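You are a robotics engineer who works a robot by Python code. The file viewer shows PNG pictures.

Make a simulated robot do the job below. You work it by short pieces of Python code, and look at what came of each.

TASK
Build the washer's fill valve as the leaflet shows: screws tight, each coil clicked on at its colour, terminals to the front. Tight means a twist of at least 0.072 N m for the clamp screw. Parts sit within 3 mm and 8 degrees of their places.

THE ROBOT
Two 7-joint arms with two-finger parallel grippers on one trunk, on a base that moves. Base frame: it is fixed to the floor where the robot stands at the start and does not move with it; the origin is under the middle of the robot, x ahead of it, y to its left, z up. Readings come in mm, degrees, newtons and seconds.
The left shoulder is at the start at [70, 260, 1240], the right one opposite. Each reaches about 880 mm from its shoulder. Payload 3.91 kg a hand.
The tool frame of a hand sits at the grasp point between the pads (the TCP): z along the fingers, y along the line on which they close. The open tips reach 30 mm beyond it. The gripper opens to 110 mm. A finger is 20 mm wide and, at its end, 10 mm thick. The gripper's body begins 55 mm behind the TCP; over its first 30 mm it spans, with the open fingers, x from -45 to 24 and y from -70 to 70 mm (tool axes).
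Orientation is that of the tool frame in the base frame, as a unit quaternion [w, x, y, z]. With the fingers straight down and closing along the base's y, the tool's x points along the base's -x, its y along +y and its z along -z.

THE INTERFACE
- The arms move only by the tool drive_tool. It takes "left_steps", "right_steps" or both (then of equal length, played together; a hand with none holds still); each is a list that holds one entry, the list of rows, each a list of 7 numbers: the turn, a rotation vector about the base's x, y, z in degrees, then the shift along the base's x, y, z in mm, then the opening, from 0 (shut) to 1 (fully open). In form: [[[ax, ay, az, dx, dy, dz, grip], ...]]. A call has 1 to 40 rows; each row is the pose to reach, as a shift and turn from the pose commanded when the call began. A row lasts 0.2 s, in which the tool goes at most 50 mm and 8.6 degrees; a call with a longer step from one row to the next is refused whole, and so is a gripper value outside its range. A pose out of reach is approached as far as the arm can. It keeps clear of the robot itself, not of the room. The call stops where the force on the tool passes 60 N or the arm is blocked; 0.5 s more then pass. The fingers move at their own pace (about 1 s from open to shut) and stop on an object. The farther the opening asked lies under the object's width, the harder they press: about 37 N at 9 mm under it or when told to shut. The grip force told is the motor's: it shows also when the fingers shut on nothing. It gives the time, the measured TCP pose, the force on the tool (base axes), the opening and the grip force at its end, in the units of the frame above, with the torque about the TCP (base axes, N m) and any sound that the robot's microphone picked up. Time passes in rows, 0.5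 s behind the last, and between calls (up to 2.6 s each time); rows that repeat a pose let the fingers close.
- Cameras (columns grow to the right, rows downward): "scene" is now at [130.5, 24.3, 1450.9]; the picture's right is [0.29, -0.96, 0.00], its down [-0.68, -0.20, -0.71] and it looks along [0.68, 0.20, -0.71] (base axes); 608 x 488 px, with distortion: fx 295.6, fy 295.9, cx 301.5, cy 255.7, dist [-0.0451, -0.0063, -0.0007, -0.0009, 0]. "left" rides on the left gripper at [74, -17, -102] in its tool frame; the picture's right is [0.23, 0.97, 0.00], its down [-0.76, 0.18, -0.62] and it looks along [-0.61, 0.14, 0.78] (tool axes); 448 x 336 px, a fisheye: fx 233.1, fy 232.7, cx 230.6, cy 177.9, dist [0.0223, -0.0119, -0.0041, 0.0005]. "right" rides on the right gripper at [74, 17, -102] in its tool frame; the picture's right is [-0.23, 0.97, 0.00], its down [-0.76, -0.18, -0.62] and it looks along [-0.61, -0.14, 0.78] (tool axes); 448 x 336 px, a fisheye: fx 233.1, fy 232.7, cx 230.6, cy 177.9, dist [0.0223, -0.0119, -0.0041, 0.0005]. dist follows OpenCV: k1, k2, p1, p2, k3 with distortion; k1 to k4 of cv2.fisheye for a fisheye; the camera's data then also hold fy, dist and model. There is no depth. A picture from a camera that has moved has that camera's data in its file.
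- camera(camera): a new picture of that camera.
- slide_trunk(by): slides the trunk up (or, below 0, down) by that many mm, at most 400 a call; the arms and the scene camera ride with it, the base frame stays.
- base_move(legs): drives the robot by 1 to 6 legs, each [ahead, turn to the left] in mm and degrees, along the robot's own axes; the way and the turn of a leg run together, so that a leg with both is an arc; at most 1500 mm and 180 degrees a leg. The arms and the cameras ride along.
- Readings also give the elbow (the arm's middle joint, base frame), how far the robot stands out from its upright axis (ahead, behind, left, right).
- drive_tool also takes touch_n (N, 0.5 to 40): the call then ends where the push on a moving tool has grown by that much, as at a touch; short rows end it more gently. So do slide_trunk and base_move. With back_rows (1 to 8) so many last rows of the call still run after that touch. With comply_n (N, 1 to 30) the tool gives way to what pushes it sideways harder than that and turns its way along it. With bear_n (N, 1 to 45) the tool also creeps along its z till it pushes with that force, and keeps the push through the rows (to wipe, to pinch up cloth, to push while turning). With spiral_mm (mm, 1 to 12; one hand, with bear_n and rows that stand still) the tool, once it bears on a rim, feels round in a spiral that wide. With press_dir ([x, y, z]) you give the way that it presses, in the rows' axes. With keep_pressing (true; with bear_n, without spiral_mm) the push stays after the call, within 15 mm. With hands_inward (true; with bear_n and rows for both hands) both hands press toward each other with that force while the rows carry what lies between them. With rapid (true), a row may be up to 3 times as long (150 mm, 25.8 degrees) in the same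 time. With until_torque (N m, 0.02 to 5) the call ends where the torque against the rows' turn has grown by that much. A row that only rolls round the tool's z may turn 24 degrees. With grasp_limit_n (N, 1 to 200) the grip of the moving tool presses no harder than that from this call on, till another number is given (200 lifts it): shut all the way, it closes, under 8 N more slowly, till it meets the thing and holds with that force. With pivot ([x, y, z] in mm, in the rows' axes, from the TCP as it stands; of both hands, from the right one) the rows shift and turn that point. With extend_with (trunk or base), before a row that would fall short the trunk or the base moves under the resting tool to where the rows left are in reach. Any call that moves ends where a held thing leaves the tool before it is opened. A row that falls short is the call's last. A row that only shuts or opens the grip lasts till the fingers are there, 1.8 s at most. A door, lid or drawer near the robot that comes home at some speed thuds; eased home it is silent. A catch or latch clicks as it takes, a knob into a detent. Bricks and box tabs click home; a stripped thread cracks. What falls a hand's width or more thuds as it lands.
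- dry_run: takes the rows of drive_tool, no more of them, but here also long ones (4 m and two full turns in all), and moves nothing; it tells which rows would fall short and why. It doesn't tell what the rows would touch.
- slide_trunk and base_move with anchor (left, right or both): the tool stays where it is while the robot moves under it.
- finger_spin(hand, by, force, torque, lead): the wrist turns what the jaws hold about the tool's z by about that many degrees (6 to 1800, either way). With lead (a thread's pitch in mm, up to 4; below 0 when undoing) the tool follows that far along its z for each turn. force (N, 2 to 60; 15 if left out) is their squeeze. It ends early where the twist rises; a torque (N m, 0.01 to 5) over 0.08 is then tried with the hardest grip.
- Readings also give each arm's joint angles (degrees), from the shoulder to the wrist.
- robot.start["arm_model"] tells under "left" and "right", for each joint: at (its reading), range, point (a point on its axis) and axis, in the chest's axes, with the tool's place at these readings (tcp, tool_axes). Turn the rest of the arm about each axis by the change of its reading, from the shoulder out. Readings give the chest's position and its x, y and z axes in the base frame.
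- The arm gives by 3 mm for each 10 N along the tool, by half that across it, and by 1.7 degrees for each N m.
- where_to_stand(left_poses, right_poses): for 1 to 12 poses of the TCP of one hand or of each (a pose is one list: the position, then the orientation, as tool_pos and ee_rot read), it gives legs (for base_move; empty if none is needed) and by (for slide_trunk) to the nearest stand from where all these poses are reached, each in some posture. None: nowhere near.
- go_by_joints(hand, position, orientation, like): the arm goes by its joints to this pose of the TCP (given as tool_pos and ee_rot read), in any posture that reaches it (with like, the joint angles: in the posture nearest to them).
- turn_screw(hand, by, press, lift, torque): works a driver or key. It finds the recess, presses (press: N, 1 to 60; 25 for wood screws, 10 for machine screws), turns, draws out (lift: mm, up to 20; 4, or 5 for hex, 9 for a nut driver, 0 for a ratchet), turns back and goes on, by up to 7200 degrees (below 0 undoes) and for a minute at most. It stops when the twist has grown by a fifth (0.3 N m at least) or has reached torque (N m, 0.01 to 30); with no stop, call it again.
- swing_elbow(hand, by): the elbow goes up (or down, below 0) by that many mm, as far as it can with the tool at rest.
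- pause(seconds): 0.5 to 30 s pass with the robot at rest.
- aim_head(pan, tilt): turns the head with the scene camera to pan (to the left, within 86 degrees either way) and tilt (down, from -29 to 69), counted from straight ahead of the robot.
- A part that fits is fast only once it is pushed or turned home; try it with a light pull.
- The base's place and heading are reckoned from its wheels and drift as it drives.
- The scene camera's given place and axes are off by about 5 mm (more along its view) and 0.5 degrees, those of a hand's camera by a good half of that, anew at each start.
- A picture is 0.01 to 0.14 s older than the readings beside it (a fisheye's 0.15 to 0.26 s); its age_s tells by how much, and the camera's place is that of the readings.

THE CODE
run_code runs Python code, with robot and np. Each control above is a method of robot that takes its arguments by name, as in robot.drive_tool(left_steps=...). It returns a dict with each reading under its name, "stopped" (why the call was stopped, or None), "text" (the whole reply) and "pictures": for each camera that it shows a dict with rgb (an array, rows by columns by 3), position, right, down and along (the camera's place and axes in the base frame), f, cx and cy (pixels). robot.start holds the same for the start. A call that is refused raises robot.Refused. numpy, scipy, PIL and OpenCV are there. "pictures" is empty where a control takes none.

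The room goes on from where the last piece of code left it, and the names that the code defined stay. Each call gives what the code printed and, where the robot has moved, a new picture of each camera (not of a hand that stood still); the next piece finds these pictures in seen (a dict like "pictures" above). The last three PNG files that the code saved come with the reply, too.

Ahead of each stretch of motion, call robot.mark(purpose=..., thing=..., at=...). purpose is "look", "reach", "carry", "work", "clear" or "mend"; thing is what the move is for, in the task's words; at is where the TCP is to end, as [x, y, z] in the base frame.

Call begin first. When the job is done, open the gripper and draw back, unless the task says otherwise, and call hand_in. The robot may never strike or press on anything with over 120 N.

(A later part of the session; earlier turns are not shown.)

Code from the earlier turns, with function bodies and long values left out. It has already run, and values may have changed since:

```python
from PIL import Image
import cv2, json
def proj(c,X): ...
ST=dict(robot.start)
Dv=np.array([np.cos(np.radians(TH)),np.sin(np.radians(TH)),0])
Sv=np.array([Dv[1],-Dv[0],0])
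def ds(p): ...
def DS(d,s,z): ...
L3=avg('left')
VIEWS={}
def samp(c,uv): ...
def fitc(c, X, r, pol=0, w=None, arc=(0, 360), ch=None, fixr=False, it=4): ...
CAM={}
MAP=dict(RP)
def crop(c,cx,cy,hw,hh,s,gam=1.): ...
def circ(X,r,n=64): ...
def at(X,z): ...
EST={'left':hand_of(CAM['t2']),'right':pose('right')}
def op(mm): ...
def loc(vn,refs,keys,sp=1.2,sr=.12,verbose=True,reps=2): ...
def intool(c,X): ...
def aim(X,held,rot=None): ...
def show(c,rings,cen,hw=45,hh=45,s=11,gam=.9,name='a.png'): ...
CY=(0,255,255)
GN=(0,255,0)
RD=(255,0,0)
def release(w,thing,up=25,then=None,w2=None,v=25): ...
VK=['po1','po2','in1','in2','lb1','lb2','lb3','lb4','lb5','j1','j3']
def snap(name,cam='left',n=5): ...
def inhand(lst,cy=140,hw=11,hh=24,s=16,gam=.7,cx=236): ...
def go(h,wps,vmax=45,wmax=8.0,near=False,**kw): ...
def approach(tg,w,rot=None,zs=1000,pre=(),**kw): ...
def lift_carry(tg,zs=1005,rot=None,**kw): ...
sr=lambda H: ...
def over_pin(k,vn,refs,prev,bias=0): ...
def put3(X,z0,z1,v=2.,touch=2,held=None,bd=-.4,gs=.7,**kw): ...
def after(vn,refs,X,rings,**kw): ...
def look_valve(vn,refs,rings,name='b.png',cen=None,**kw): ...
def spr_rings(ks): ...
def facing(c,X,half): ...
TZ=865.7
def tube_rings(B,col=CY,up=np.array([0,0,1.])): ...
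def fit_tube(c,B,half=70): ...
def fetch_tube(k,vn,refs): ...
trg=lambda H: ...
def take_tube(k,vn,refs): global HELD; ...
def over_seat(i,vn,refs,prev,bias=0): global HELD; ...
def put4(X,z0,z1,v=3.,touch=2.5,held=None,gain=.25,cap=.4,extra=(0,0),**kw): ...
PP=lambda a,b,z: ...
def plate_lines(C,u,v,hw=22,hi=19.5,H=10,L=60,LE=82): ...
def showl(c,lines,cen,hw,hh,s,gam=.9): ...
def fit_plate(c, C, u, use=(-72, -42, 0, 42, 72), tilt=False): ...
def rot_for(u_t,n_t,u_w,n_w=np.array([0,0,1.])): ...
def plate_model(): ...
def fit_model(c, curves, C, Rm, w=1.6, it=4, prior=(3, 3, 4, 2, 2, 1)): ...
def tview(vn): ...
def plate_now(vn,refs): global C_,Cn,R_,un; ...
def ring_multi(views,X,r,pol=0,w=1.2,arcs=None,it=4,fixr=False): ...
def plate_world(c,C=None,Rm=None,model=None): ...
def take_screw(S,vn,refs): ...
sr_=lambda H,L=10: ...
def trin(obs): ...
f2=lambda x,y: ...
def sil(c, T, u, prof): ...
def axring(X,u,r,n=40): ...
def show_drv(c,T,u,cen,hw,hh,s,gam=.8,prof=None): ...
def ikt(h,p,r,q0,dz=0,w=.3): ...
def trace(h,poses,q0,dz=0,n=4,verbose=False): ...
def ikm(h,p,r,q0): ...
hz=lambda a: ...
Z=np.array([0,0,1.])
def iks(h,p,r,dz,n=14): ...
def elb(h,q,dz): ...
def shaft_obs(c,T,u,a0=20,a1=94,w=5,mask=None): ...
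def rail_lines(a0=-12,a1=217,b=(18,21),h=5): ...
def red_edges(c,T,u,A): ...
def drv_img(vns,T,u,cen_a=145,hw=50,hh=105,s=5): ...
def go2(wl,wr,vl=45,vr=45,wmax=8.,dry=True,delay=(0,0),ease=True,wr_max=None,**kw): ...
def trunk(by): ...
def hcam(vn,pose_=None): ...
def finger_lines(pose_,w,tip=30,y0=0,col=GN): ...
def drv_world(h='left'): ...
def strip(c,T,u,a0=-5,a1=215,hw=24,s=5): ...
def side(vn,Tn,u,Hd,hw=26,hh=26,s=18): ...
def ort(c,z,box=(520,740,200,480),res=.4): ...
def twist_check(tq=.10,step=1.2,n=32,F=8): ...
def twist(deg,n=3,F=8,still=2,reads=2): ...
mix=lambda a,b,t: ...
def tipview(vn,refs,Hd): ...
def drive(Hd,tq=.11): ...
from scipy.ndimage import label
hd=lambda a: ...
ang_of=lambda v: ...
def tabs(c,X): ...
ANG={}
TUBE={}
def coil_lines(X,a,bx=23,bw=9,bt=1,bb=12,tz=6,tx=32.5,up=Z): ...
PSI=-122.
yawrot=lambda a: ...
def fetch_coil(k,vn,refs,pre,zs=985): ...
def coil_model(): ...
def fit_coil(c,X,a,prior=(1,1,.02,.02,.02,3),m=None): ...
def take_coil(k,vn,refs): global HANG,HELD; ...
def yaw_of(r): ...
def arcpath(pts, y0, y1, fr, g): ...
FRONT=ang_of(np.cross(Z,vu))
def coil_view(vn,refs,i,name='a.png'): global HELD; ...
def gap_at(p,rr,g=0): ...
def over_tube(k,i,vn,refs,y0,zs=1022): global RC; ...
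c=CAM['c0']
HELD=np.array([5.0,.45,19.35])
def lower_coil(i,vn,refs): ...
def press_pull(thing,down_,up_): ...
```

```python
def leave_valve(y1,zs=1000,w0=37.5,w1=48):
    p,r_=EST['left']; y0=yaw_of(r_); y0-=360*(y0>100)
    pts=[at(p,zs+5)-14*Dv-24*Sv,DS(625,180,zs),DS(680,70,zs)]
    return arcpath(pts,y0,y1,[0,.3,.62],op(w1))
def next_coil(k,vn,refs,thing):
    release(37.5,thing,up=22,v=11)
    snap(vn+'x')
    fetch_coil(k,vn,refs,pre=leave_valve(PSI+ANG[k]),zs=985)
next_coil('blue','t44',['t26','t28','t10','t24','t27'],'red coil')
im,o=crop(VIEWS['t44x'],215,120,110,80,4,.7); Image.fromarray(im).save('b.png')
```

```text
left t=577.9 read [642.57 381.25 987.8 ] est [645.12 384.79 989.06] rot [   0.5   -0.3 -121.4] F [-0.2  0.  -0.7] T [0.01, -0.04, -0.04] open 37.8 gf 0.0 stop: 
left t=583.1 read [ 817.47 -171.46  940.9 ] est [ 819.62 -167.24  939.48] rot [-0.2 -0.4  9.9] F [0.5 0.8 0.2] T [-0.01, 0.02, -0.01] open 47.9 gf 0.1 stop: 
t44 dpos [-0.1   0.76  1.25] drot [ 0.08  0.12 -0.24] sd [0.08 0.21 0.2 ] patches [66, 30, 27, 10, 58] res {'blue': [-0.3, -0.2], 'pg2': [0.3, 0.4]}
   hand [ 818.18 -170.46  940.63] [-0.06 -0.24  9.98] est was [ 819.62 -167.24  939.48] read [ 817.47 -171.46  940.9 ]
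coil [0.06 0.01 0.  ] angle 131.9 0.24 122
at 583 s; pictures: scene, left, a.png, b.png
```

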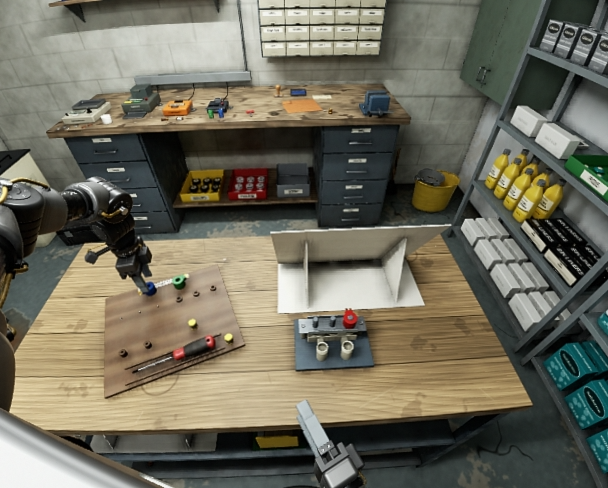

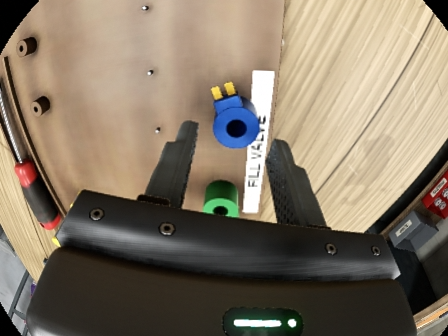

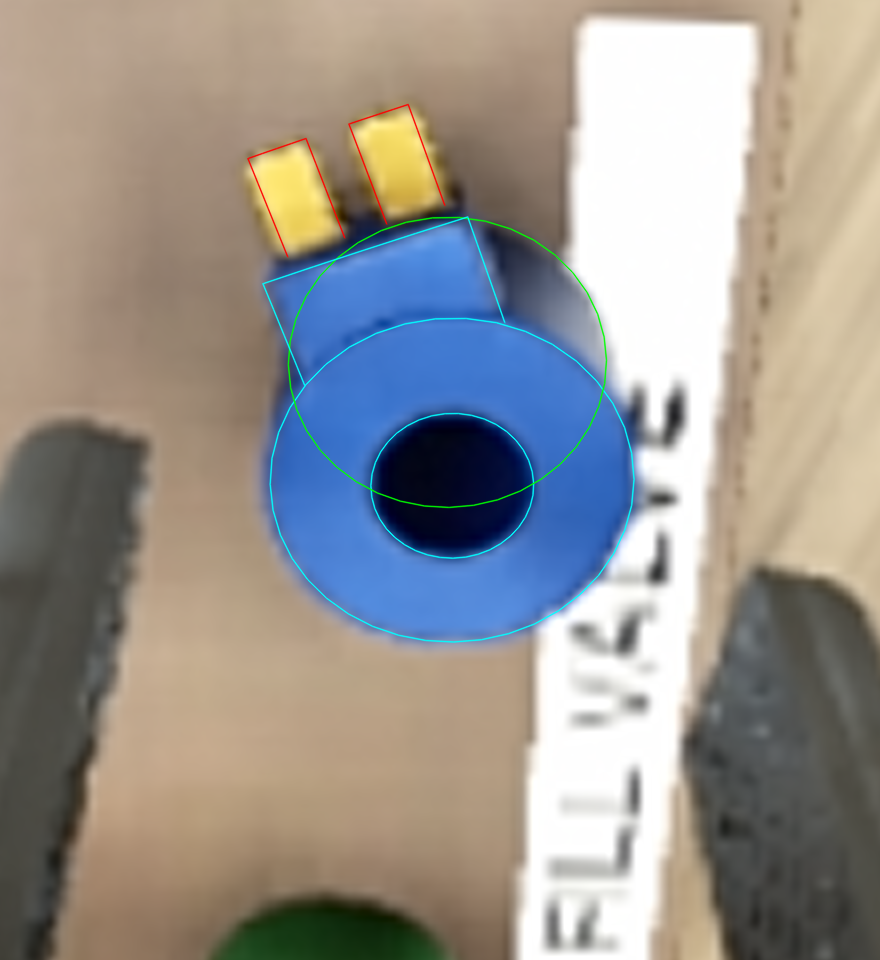

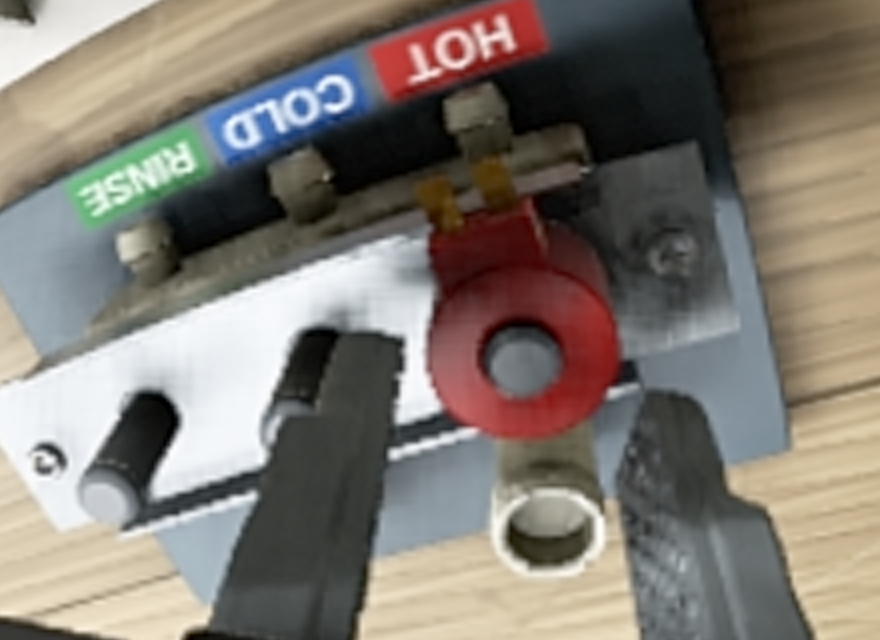

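```python
HCO=np.array([5.7,.6,21.])
take_coil('blue','t45',['t26','t28','t10','t27','t44'])
p,r_=EST['left']; EST['left']=(p+1.5*Dv+2.8*Sv,r_)    # the same drift showed on both earlier carries
C_,a=over_tube('blue',2,'c3',['d4','d5','c0','c1','v41'],yaw_of(r_))
```

```text
left t=585.0 read [ 818.53 -167.62  912.9 ] est [ 819.71 -167.04  913.98] rot [-0.2 -0.1 10. ] F [ 0.9 -0.3  0.4] T [0.05, -0.03, 0.01] open 32.0 gf 36.6 stop: 
t45 dpos [-0.82  0.52 -1.29] drot [ 0.09  0.41 -0.37] sd [0.08 0.18 0.15] patches [55, 32, 26, 47, 54] res {'pg2': [0.3, 0.1], 'pg3': [0.3, 0.1]}
   hand [ 819.07 -166.55  912.91] [-0.09  0.21  9.87] est was [ 819.71 -167.04  913.98] read [ 818.53 -167.62  912.9 ]
coil [-0.75  0.23 -0.  ] angle 131.5 0.23 104
held [ 6.01  0.46 19.93] terminal in tool 31.7 tilt [ 0.11 -0.2  57.3 ]
left t=590.6 read [ 641.67  339.2  1005.  ] est [ 644.03  341.9  1005.63] rot [   0.2   -0.2 -121.5] F [-0.1  0.2 -0.8] T [0.0, 0.04, -0.01] open 31.4 gf 36.5 stop: 
c3 dpos [ 1.66  2.24 -0.77] drot [-0.21 -0.   -0.15] sd [0.11 0.08 0.08] patches [94, 94, 123, 101, 36] res {'lb1': [0.0, -0.0], 'lb3': [0.1, -0.0], 'lb4': [0.0, 0.1], 'j3': [0.0, -0.3]}
   hand [ 643.91  342.02 1007.39] [   0.29   -0.21 -121.46] est was [ 644.03  341.9  1005.63] read [ 641.67  339.2  1005.  ]
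coil [0.42 0.08 0.01] angle -1.8 0.26 57
coil top [ 0.34  0.12 40.06] in tool [ 6.41  0.31 19.92]
at 591 s; pictures: scene, left, a.png
```

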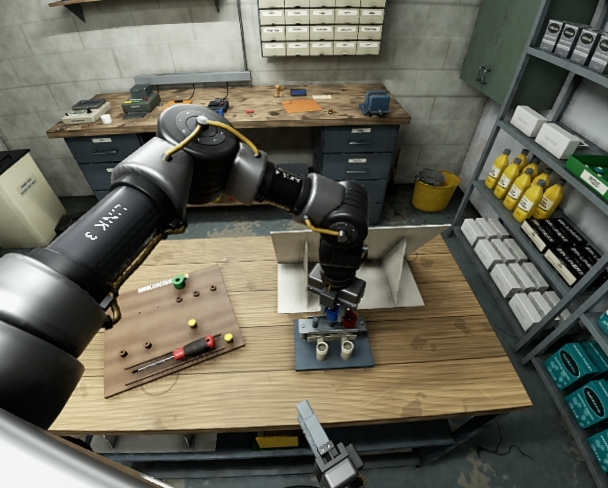

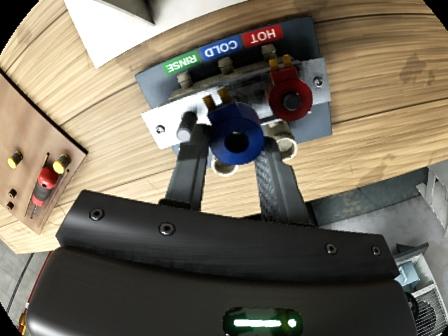

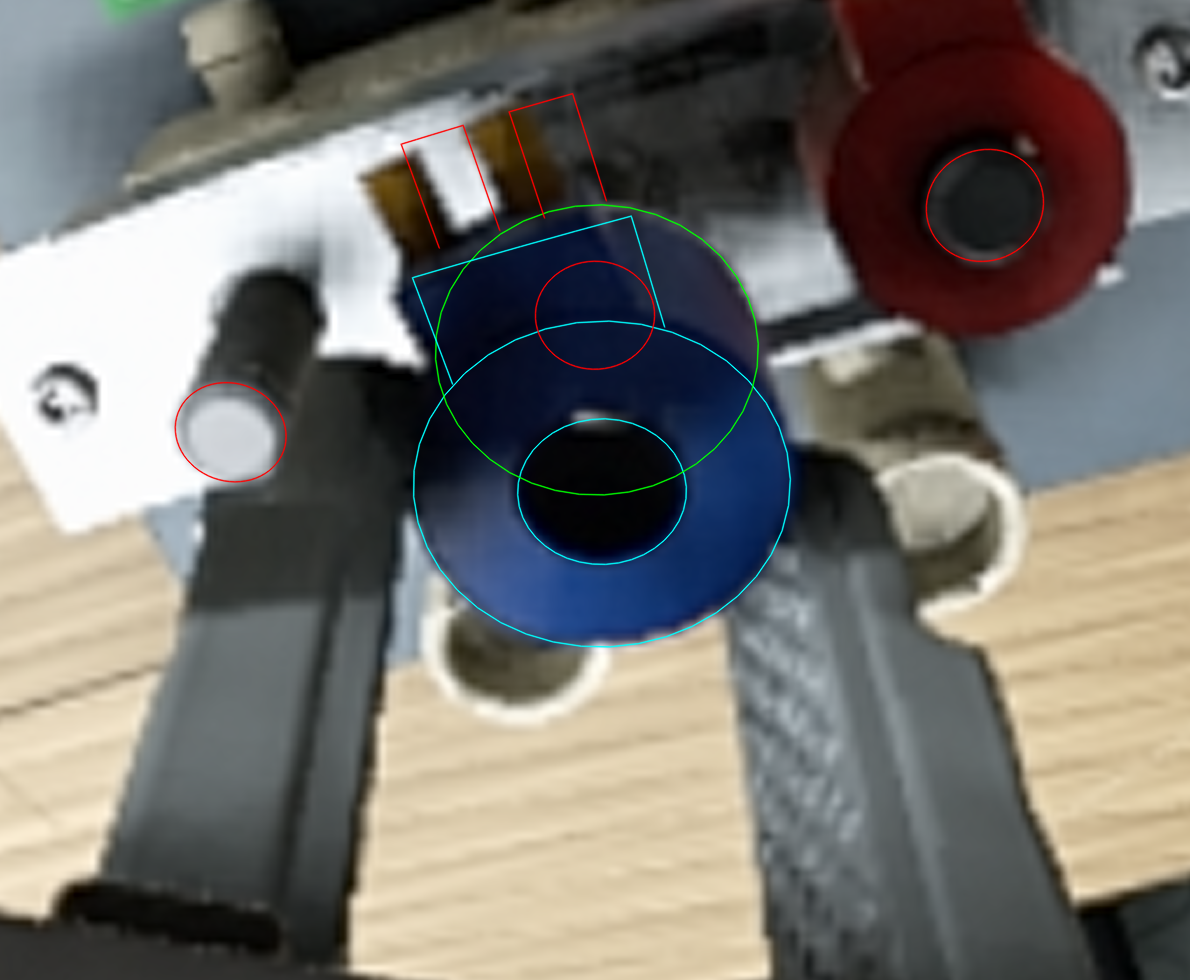

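```python
def coil_m():
    m=coil_model(); t2=np.radians(np.linspace(-85,-45,8)); t3=np.radians(np.linspace(110,180,10)); m[1]=np.c_[16.2*np.cos(t2),16.2*np.sin(t2),0*t2]; m.append(np.c_[16.2*np.cos(t3),16.2*np.sin(t3),0*t3]); return m
def tab_angle(c,X):
    # direction of the two brass tabs, from colour
    A=np.arange(-30,30,.25); rr=np.linspace(26.5,31,6); pts=np.array([[X+r*hd(a)-6*Z for r in rr] for a in A]); v=samp(c,proj(c,pts.reshape(-1,3)).reshape(len(A),len(rr),2))
    y=np.clip((v[...,1]-v[...,2])/(v[...,1]+15)-.2,0,.3).mean(1); tpl=lambda a:(np.abs(np.abs(A-a)-9.3)<5.3)*1.
    sc=[np.corrcoef(y,tpl(a))[0,1] for a in np.arange(-14,14,.25)]; return np.arange(-14,14,.25)[np.argmax(sc)],max(sc)
def coil_view(vn,refs,i,name='a.png',new=True):
    global HELD,HANG
    if new:
        snap(vn); VIEWS[vn]['extra']=[np.r_[axring(HELD,Z,18),axring(HELD+28*Z,Z,18)],np.array([HELD+34*HANG+dz*Z+w*np.cross(Z,HANG) for dz in(0,12) for w in(-13,13)]+[HELD])]
    c=loc(vn,refs,[q for q in VK if q[:2]!='po']); p,r_=EST['left']; X=p+r_.apply(HELD); a,sc=tab_angle(c,X); print('tabs',a,round(sc,2))
    C_,a=fit_coil(c,X,a,m=coil_m()); print('coil top',ds(C_-at(TUBE[i],947.4)),'in tool',intool(c,C_),'tabs again',tab_angle(c,C_))
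    Image.fromarray(showl(c,coil_lines(C_,a)+[(circ(at(TUBE[j],950.3),6.2),RD) for j in TUBE],X+8*Dv,60,62,9,.6)).save(name); return C_,a
print('red:',tab_angle(CAM['c2'],at(TUBE[3],947.7)),tab_angle(CAM['c3'],at(TUBE[3],947.7)))
C_,a=coil_view('c3',['d4','d5','c0','c1','v41'],2,new=False)
inhand([('t45',[]),('c3',[])],cy=132,hw=38,hh=48,s=9,gam=.55); import os; os.replace('a.png','b.png'); C_,a=coil_view('c3',['d4','d5','c0','c1','v41'],2,new=False)
```

```text
red: (np.float64(-0.25), np.float64(0.9491521367960332)) (np.float64(-0.25), np.float64(0.9027935278046588))
c3 dpos [ 1.66  2.24 -0.77] drot [-0.21 -0.   -0.15] sd [0.11 0.08 0.08] patches [94, 94, 123, 101, 36] res {'lb1': [0.0, -0.0], 'lb3': [0.1, -0.0], 'lb4': [0.0, 0.1], 'j3': [0.0, -0.3]}
   hand [ 643.91  342.02 1007.39] [   0.29   -0.21 -121.46] est was [ 643.91  342.02 1007.39] read [ 641.67  339.2  1005.  ]
tabs 5.0 0.86
coil [0.46 0.1  0.01] angle 5.7 0.21 72
coil top [ 0.37  0.14 40.06] in tool [ 6.45  0.31 19.92] tabs again (np.float64(5.25), np.float64(0.8612834030803386))
c3 dpos [ 1.66  2.24 -0.77] drot [-0.21 -0.   -0.15] sd [0.11 0.08 0.08] patches [94, 94, 123, 101, 36] res {'lb1': [0.0, -0.0], 'lb3': [0.1, -0.0], 'lb4': [0.0, 0.1], 'j3': [0.0, -0.3]}
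   hand [ 643.91  342.02 1007.39] [   0.29   -0.21 -121.46] est was [ 643.91  342.02 1007.39] read [ 641.67  339.2  1005.  ]
tabs 5.0 0.86
coil [0.46 0.1  0.01] angle 5.7 0.21 72
coil top [ 0.37  0.14 40.06] in tool [ 6.45  0.31 19.92] tabs again (np.float64(5.25), np.float64(0.8612834030803386))
at 591 s; pictures: b.png, a.png
```

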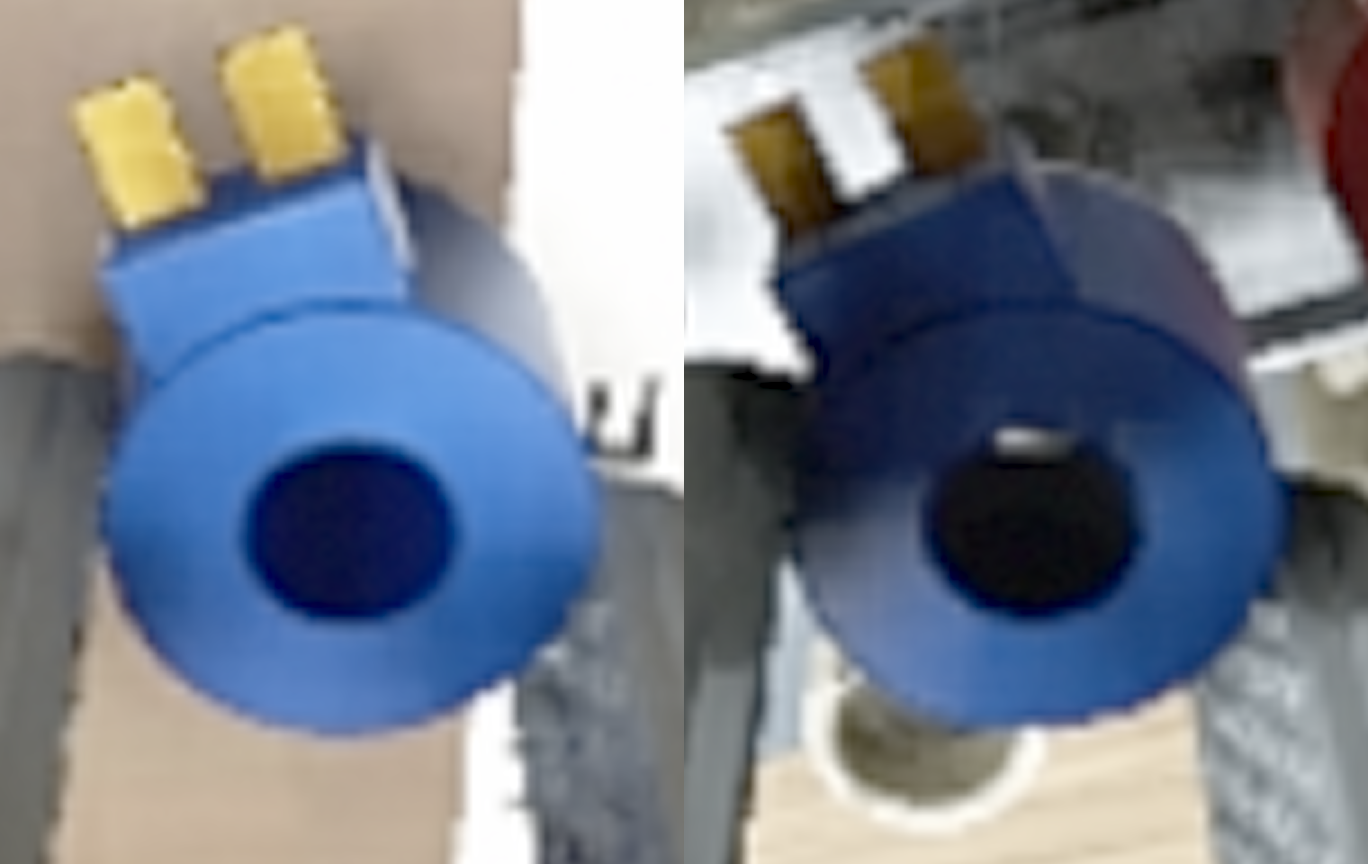

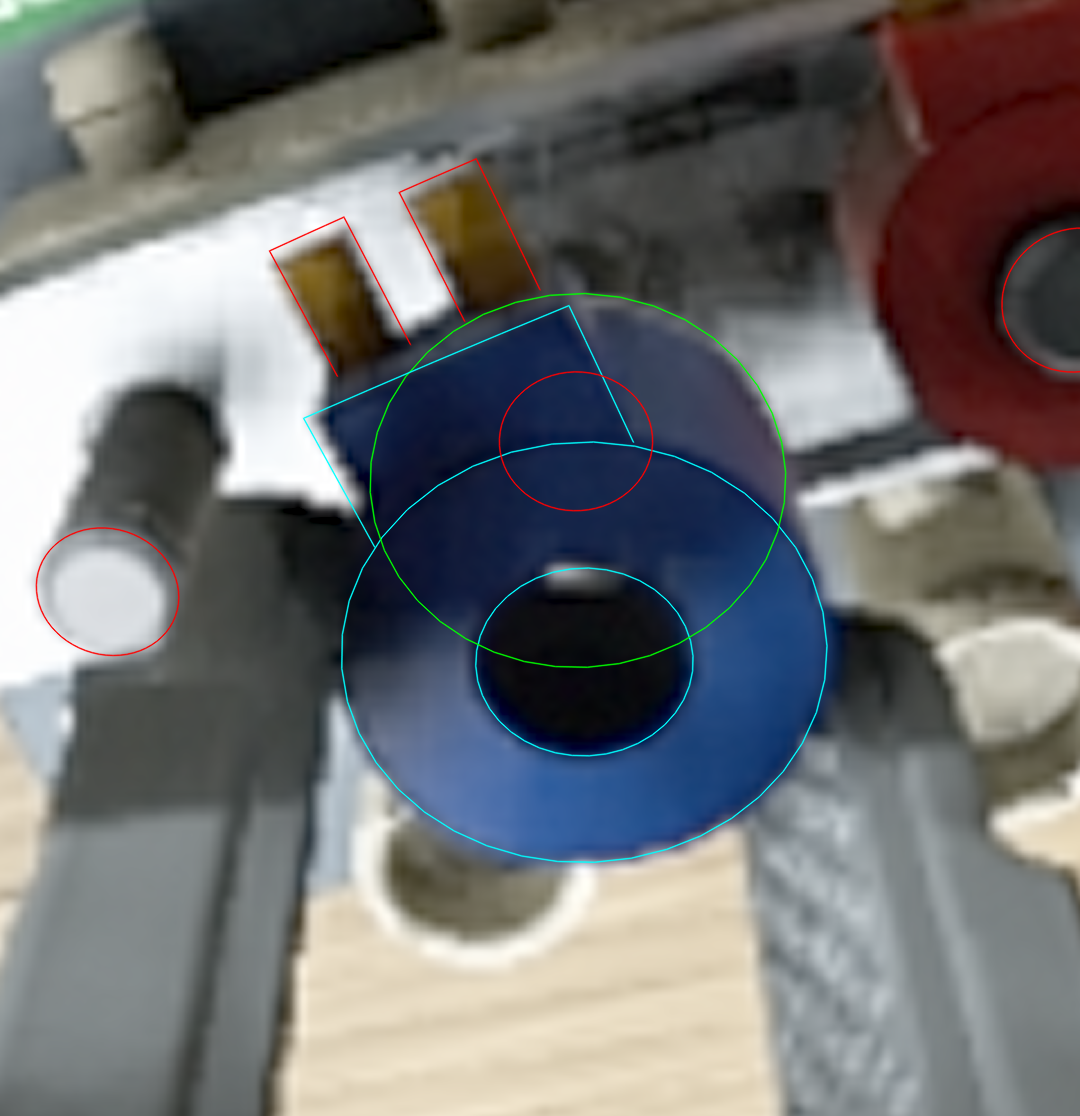

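```python
p,r_=EST['left']; HELD=np.array([6.25,.35,20.3]); HANG=r_.inv().apply(hd(5.3)); RC=yawrot(FRONT-90-np.degrees(np.arctan2(-HANG[1],HANG[0]))); print(yaw_of(RC))
C_,a=lower_coil(2,'c4',['d4','d5','c0','c1','c3'])
```

```text
-126.51554315423897
correct [-0.15 -0.06  0.  ] (27, 6, array([ 780.,  367., 1121.]))
left t=593.9 read [642.98 339.44 967.2 ] est [642.98 339.44 967.2 ] rot [  -0.     0.2 -126.8] F [ 0.3  0.5 -3.6] T [-0.04, 0.01, -0.03] open 31.4 gf 37.2 stop: stopped in row 13 (left hand): the force on the tool changed by as much as 
    heard: snap
c4 dpos [ 1.45  3.19 -0.66] drot [ 0.02 -0.08 -0.02] sd [0.09 0.07 0.07] patches [53, 51, 93, 79, 101] res {'in1': [-0.1, 0.1], 'lb1': [0.1, -0.1], 'lb3': [0.2, -0.1], 'lb4': [0.0, 0.0], 'j3': [-0.2, 0.3]}
   hand [644.62 341.67 968.35] [   0.02    0.09 -126.56] est was [642.98 339.44 967.2 ] read [642.98 339.44 967.2 ]
tabs 0.75 0.97
coil [-0.39 -0.11  0.  ] angle 0.5 0.36 58
coil top [0.14 0.16 0.66] in tool [ 5.87  0.49 20.29] tabs again (np.float64(0.75), np.float64(0.9700784171189594))
at 594 s; pictures: scene, left, a.png
```

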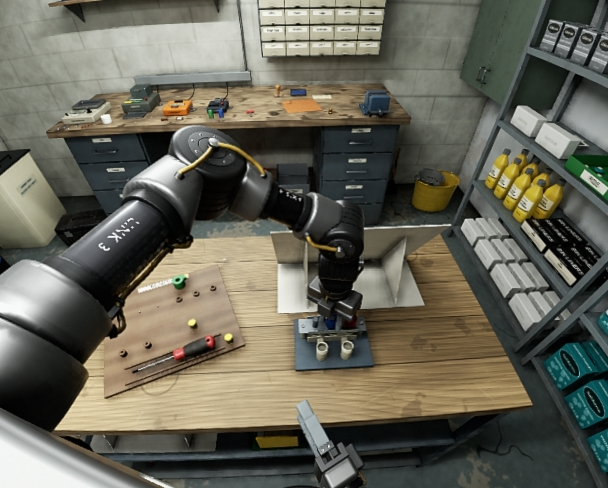

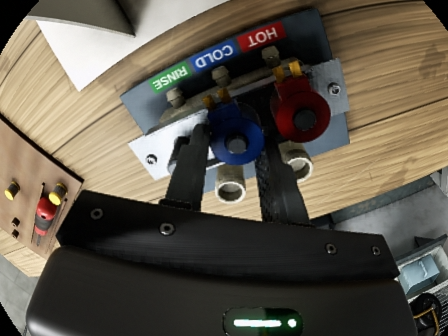

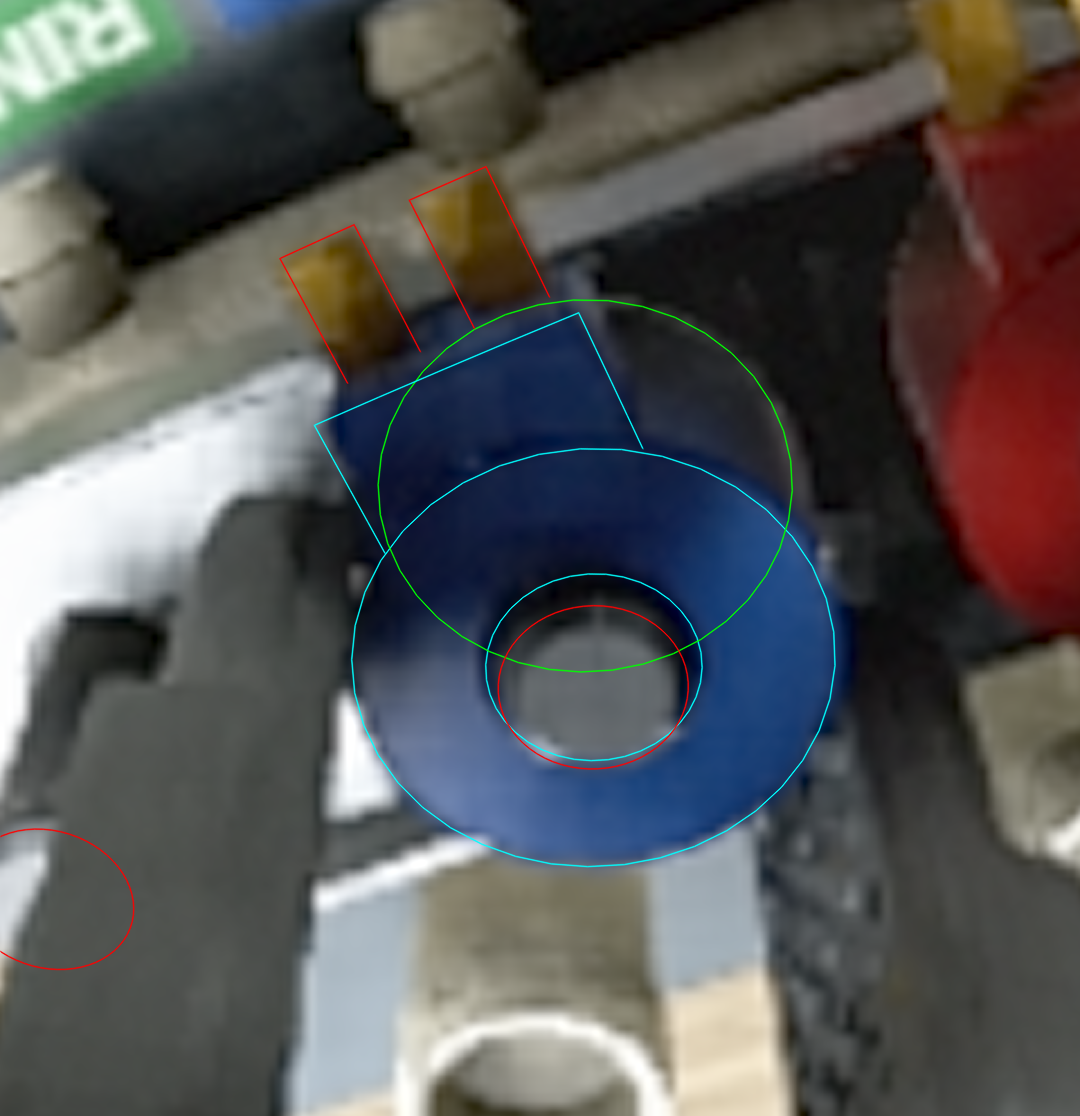

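```python
z0=ST['left_tool_pos'][2]; press_pull('blue coil',3.8,.3)
C_,a=coil_view('c5',['d4','d5','c3','c4'],2,name='b.png'); assert ST['left_mean force'][2]<-1.3 and C_[2]<948.6 and abs(a)<3
HCO=np.array([5.3,.6,21.])
next_coil('green','t46',['t12','t10','t24','t42','t44'],'blue coil')
im,o=crop(VIEWS['t46x'],245,120,110,80,4,.7); Image.fromarray(im).save('b.png')
```

```text
left t=595.0 read [642.98 339.44 967.2 ] est [644.62 341.67 964.55] rot [  -0.1    0.4 -126.8] F [-0.  -1.7  7.9] T [-0.08, 0.02, -0.03] open 31.4 gf 36.7 stop: 
   press [-0.76, 1.26, 6.84]
left t=596.5 read [642.98 339.44 967.2 ] est [644.62 341.67 968.65] rot [  -0.     0.2 -126.7] F [-0.7 -0.4 -3.1] T [-0.07, 0.01, -0.06] open 31.4 gf 37.2 stop: 
   pull [-0.35, 0.04, -2.77]
c5 dpos [ 1.35  3.21 -0.64] drot [ 0.01 -0.07 -0.02] sd [0.08 0.07 0.07] patches [55, 53, 103, 106] res {'in1': [-0.2, 0.1], 'lb1': [0.1, -0.1], 'lb3': [0.2, -0.1], 'lb4': [0.0, 0.0], 'j3': [-0.0, 0.2]}
   hand [644.64 341.66 968.37] [  -0.07    0.15 -126.59] est was [644.62 341.67 968.65] read [642.98 339.44 967.2 ]
tabs 0.75 0.97
coil [-0.33 -0.11  0.01] angle 0.5 0.25 63
coil top [0.2  0.17 0.68] in tool [ 5.92  0.45 20.29] tabs again (np.float64(0.5), np.float64(0.9691667796258108))
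left t=597.9 read [642.29 338.27 991.  ] est [644.64 341.66 990.37] rot [  -0.     0.2 -126.7] F [-0.   0.3  0.2] T [0.0, -0.01, 0.02] open 37.6 gf 0.1 stop: 
left t=601.9 read [835.24 -97.97 939.4 ] est [838.25 -95.48 940.04] rot [   0.1    0.1 -163.4] F [-0.2 -0.8 -0.1] T [0.04, 0.01, 0.0] open 47.0 gf 0.1 stop: 
t46 dpos [1.64 3.36 0.31] drot [ 0.    0.02 -0.13] sd [0.22 0.14 0.2 ] patches [26, 40, 20, 22, 47] res {'green': [-0.0, 0.1]}
   hand [837.8  -96.37 941.59] [   0.3     0.26 -163.27] est was [838.25 -95.48 940.04] read [835.24 -97.97 939.4 ]
coil [-0.15 -0.03 -0.  ] angle -40.8 0.26 122
at 602 s; pictures: scene, left, a.png, b.png
```

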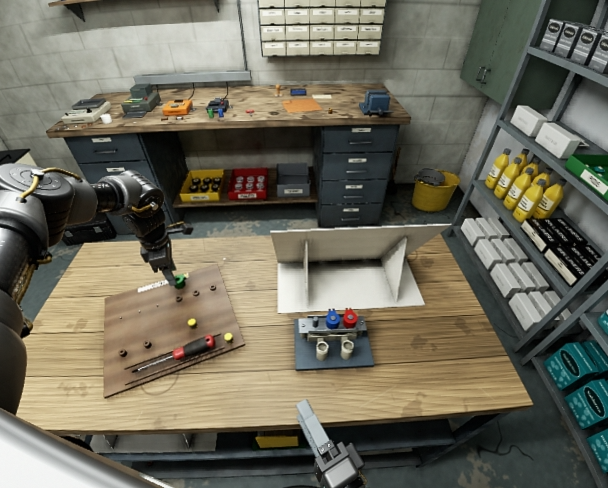

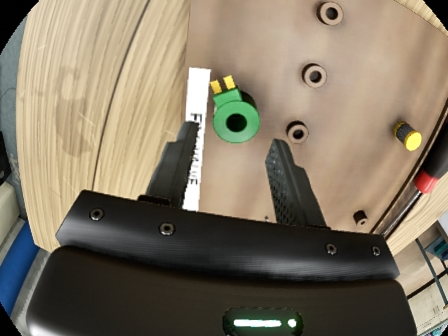

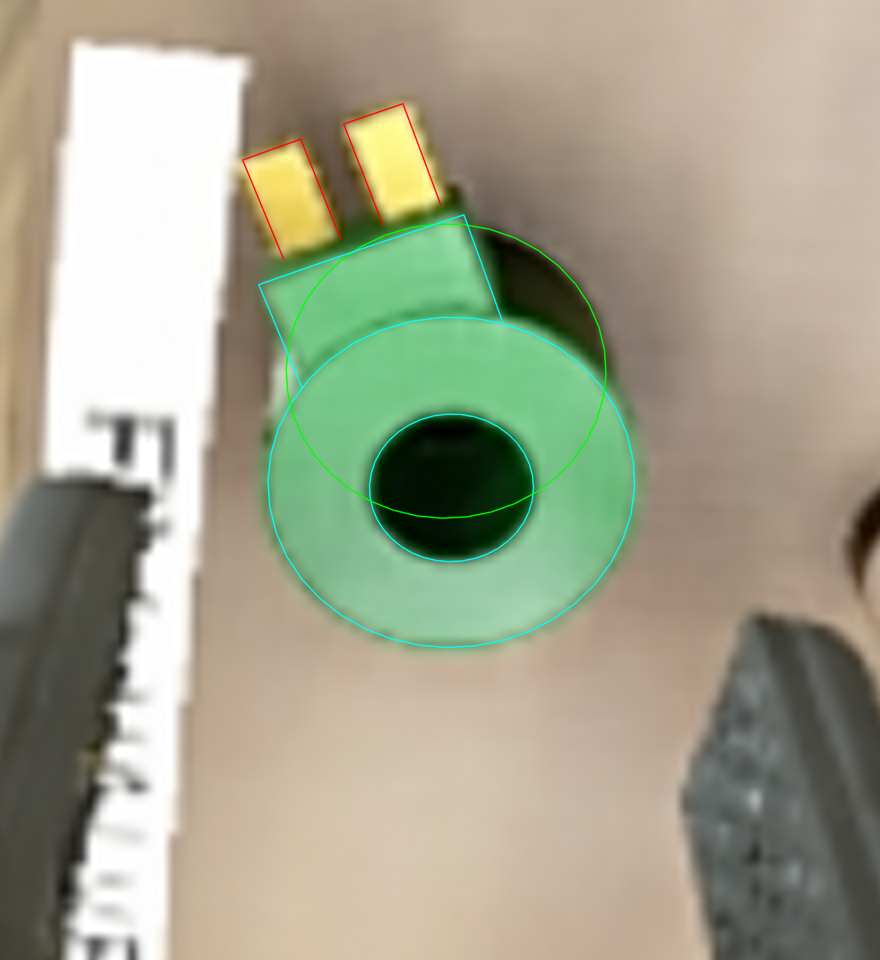

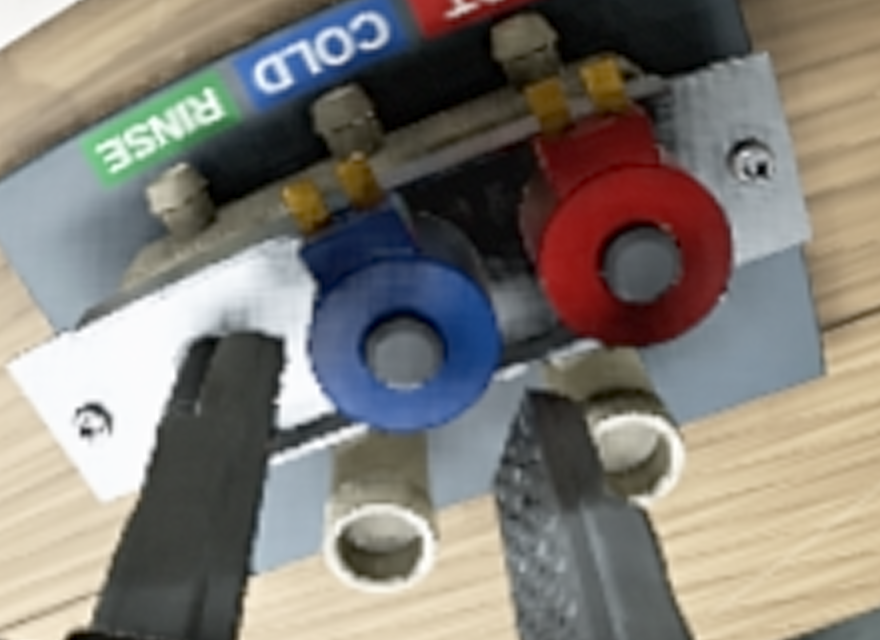

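```python
take_coil('green','t47',['t12','t10','t42','t44','t46'])
p,r_=EST['left']
C_,a=over_tube('green',1,'c6',['d4','d5','c3','c4','v45'],yaw_of(r_))
```

```text
left t=604.2 read [836.45 -97.99 912.3 ] est [838.04 -95.5  914.04] rot [  -0.    -0.4 -162.8] F [0.1 0.  0.5] T [-0.02, -0.01, 0.03] open 31.7 gf 37.3 stop: 
t47 dpos [ 1.17  4.32 -0.16] drot [ 0.09  0.11 -0.06] sd [0.22 0.22 0.24] patches [23, 33, 20, 16, 49] res {}
   hand [838.21 -95.59 913.52] [   0.04   -0.46 -162.74] est was [838.04 -95.5  914.04] read [836.45 -97.99 912.3 ]
coil [ 0.19 -0.15  0.01] angle -40.4 0.29 104
held [ 5.36  0.59 20.44] terminal in tool 32.4 tilt [ 0.32  0.07 57.3 ]
left t=609.4 read [ 642.13  297.74 1004.3 ] est [ 644.56  300.06 1006.14] rot [  -0.2    0.2 -122.8] F [ 0.5 -0.1 -0.9] T [0.0, 0.01, -0.02] open 31.7 gf 36.9 stop: 
c6 dpos [1.42 2.58 0.71] drot [-0.08  0.07 -0.04] sd [0.1  0.09 0.07] patches [71, 68, 116, 97, 35] res {'in2': [-0.2, -0.0], 'lb1': [0.1, -0.1], 'lb3': [0.1, -0.1], 'lb4': [0.0, 0.0], 'j3': [0.1, 0.1]}
   hand [ 644.5   300.25 1006.73] [  -0.21    0.15 -122.49] est was [ 644.56  300.06 1006.14] read [ 642.13  297.74 1004.3 ]
tabs -0.75 0.88
coil [ 0.24 -0.22  0.  ] angle -1.1 0.23 72
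coil top [ 0.12  0.07 38.9 ] in tool [ 5.45  0.28 20.43] tabs again (np.float64(-1.25), np.float64(0.8810764771026313))
at 609 s; pictures: scene, left, a.png
```

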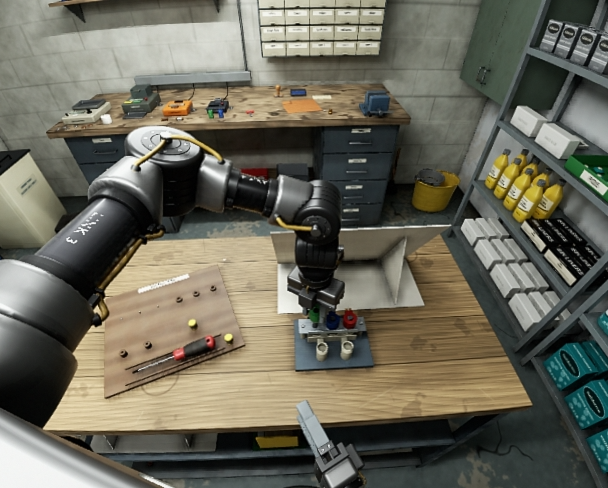

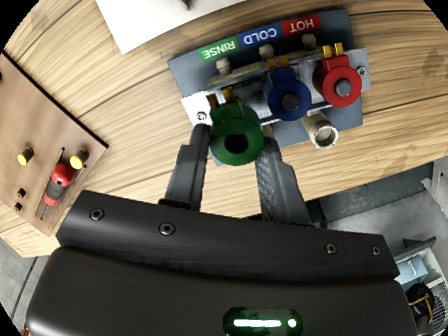

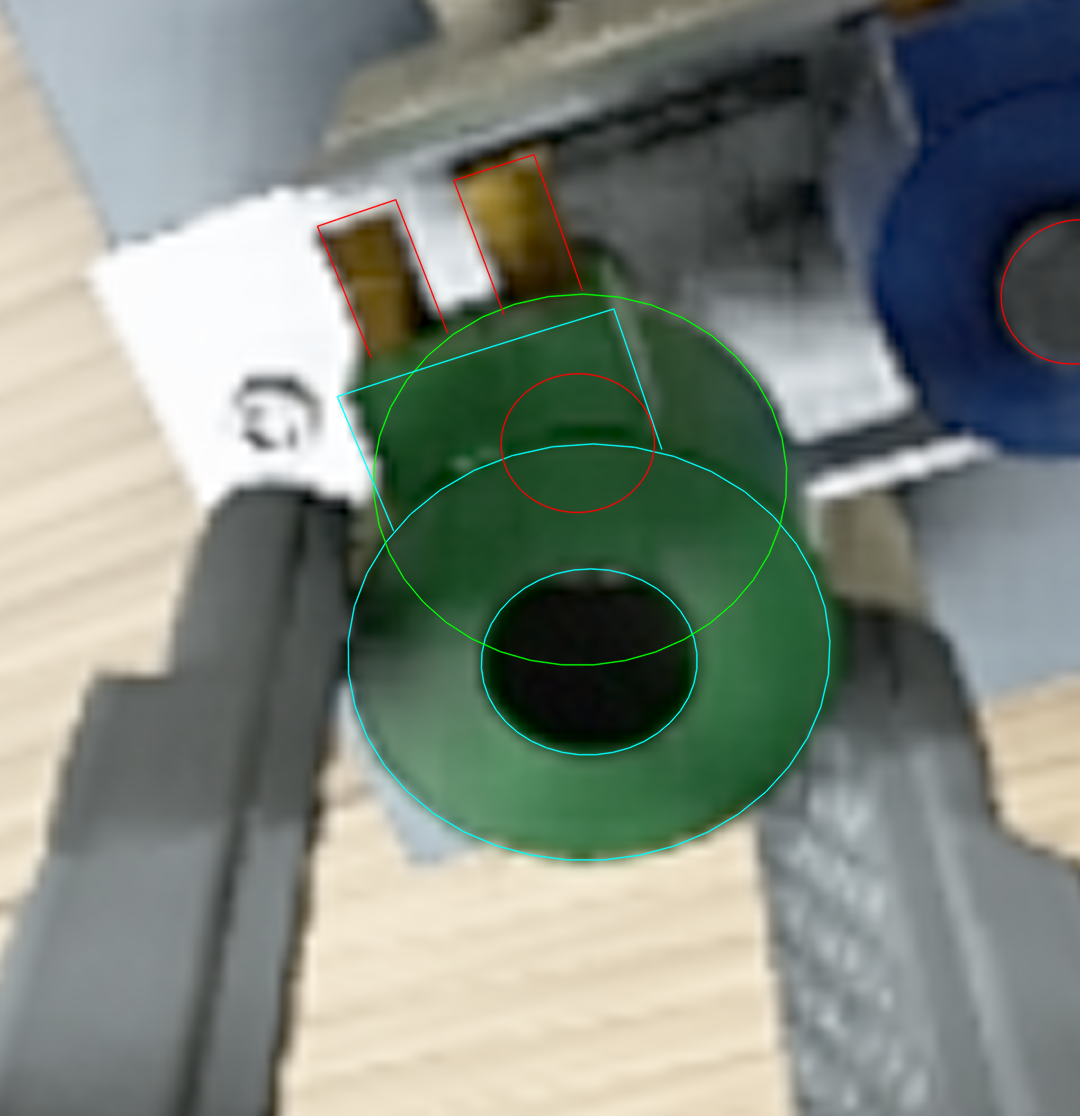

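```python
HELD=np.array([5.4,.42,20.44]); RC=yawrot(yaw_of(RC)+.6)
C_,a=lower_coil(1,'c7',['d4','d5','c3','c4','c6'])
if C_[2]<949:
    press_pull('green coil',3.6,.5)
    C_,a=coil_view('c8',['d4','d5','c6','c7'],1)
```

```text
correct [-0.01 -0.13  0.  ] (26, 6, array([ 779.,  323., 1121.]))
left t=612.5 read [642.38 296.43 966.2 ] est [642.38 296.43 966.2 ] rot [  -0.     0.2 -121.4] F [-0.9 -0.2 -1.3] T [0.01, 0.06, -0.03] open 31.7 gf 37.0 stop: stopped in row 12 (left hand): the force on the tool changed by as much as 
    heard: snap
c7 dpos [2.23 3.52 0.22] drot [ 0.03  0.01 -0.07] sd [0.08 0.07 0.07] patches [52, 51, 97, 84, 101] res {'in2': [-0.1, -0.2], 'lb1': [0.0, -0.1], 'lb2': [0.0, -0.2], 'lb3': [0.1, -0.0], 'lb4': [-0.1, 0.0], 'j1': [-1.1, 0.5], 'j3': [0.3, 0.2]}
   hand [644.42 300.21 967.99] [  -0.06    0.08 -121.2 ] est was [642.38 296.43 966.2 ] read [642.38 296.43 966.2 ]
tabs 0.75 0.96
coil [-0.15 -0.29  0.  ] angle -0.1 0.29 64
coil top [-0.11 -0.31  0.16] in tool [ 5.12  0.25 20.44] tabs again (np.float64(0.25), np.float64(0.9599798213367124))
left t=613.6 read [642.38 296.43 966.2 ] est [644.42 300.21 964.39] rot [  -0.     0.2 -121.4] F [-0.2 -1.   5.9] T [0.0, 0.1, 0.01] open 31.7 gf 37.3 stop: 
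   press [-0.47, 0.61, 5.03]
left t=615.1 read [642.47 296.47 966.2 ] est [644.42 300.21 968.49] rot [  -0.     0.2 -121.4] F [-0.4 -0.8 -5.1] T [0.03, 0.02, 0.02] open 31.7 gf 36.9 stop: 
   pull [-0.8, -0.54, -5.13]
c8 dpos [2.15 3.46 0.23] drot [ 0.02  0.02 -0.07] sd [0.08 0.07 0.07] patches [52, 51, 103, 108] res {'in2': [-0.1, -0.2], 'lb1': [0.0, -0.1], 'lb2': [0.0, -0.2], 'lb3': [0.1, -0.0], 'lb4': [-0.1, 0.0], 'j1': [-1.1, 0.5], 'j3': [0.3, 0.2]}
   hand [644.43 300.2  968.  ] [  -0.06    0.09 -121.21] est was [644.42 300.21 968.49] read [642.47 296.47 966.2 ]
tabs 0.75 0.96
coil [-0.34 -0.    0.  ] angle 0.4 0.26 58
coil top [-0.3  -0.03  0.17] in tool [ 5.1   0.6  20.44] tabs again (np.float64(0.75), np.float64(0.9601835942732126))
at 615 s; pictures: scene, left, a.png
```

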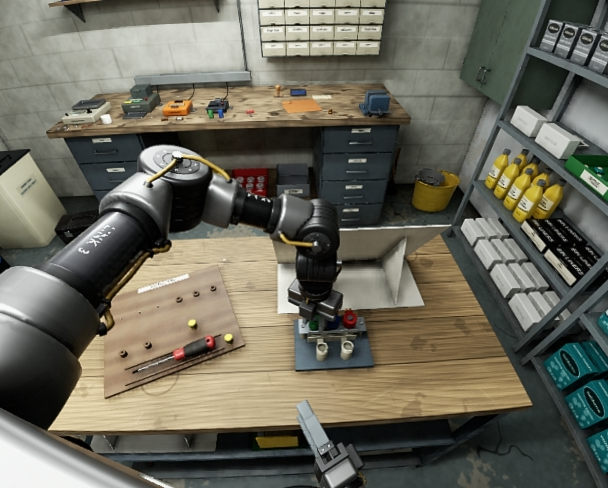

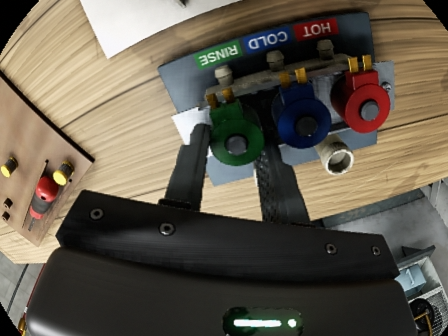

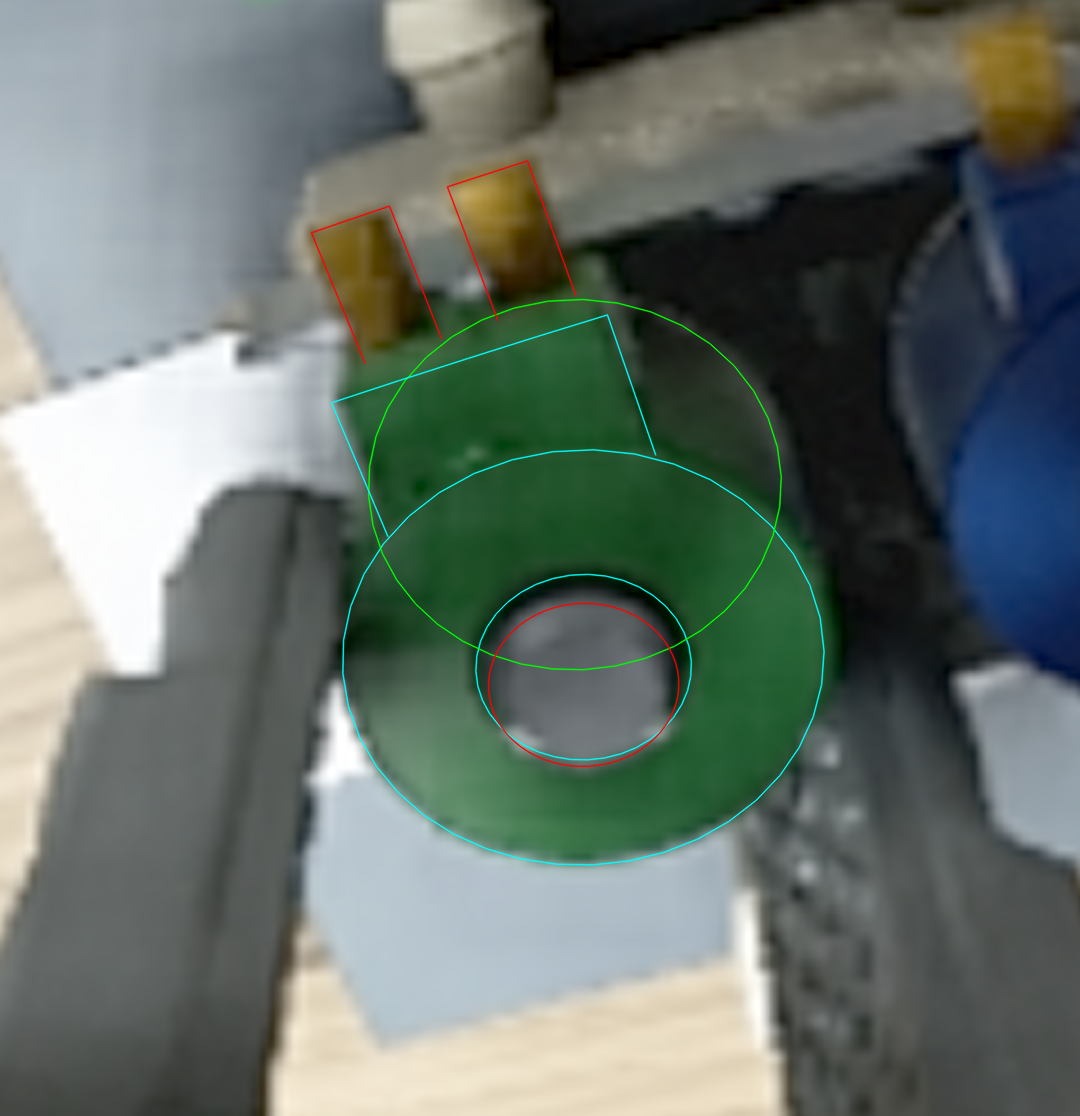

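```python
FV={'yel1':['t16','t34','t36','t41','t24','t9','t17'],'yel2':['t34','t41','t42','t43','t24']}
ims=[]
for k,vs_ in FV.items():
    vs_=[v_ for v_ in vs_ if v_ in CAM]
    ob=[]
    for vn in vs_:
        c=CAM[vn]; u=proj(c,MAP[k]); x0,y0=max(int(u[0])-26,0),max(int(u[1])-26,0); im=c['rgbf'][y0:y0+53,x0:x0+53]
        m=(im[...,0]>190)&(im[...,1]>160)&(im[...,1]-im[...,2]>75); lb,n=label(m); i=np.argmax(np.bincount(lb.ravel())[1:])+1; yy,xx=np.nonzero(lb==i); ob.append((c,np.array([xx.mean()+x0,yy.mean()+y0])))
    X,e=trin(ob); print(k,ds(X),np.abs(e).max(1))
    X,rr,e=ring_multi(vs_,X,9.5,-1,w=1.5); print('  cap',ds(X),rr,e); MAP[k]=X
    ims.append(np.hstack([show(CAM[vn],[(X,rr,CY),(at(X,TZ),rr,GN)],X-10*Z,hw=32,hh=32,s=6,gam=.7,name=None) for vn in vs_[:4]]))
ims.append(np.hstack([show(CAM[vn],[(MAP[k],10.55,CY),(MAP[k]-16*Z,10.55,RD)],MAP[k]-5*Z,hw=32,hh=32,s=6,gam=.9,name=None) for vn,k in(('v39','in1'),('c2','in2'),('v58','in2'),('c5','in1'))]))
Image.fromarray(np.vstack(ims)).save('a.png')
Image.fromarray(np.hstack([cv2.resize(L3['rgb'][20:90,330:400],None,fx=10,fy=10,interpolation=cv2.INTER_CUBIC)[::-1,::-1],cv2.resize(L3['rgb'][20:90,250:335],None,fx=10,fy=10,interpolation=cv2.INTER_CUBIC)[::-1,::-1]])).save('b.png')
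```

```text
yel1 [693.67 -17.64 888.5 ] [1.7 1.7 1.  1.3 5.  2.2]
  cap [692.54 -17.34 889.76] 9.67576681064631 0.23137791735991592
yel2 [645.31  84.8  889.01] [0.5 0.7 0.2 0.2]
  cap [645.6   84.42 889.61] 9.767467673262898 0.30530311063315724
at 615 s; pictures: a.png, b.png
```

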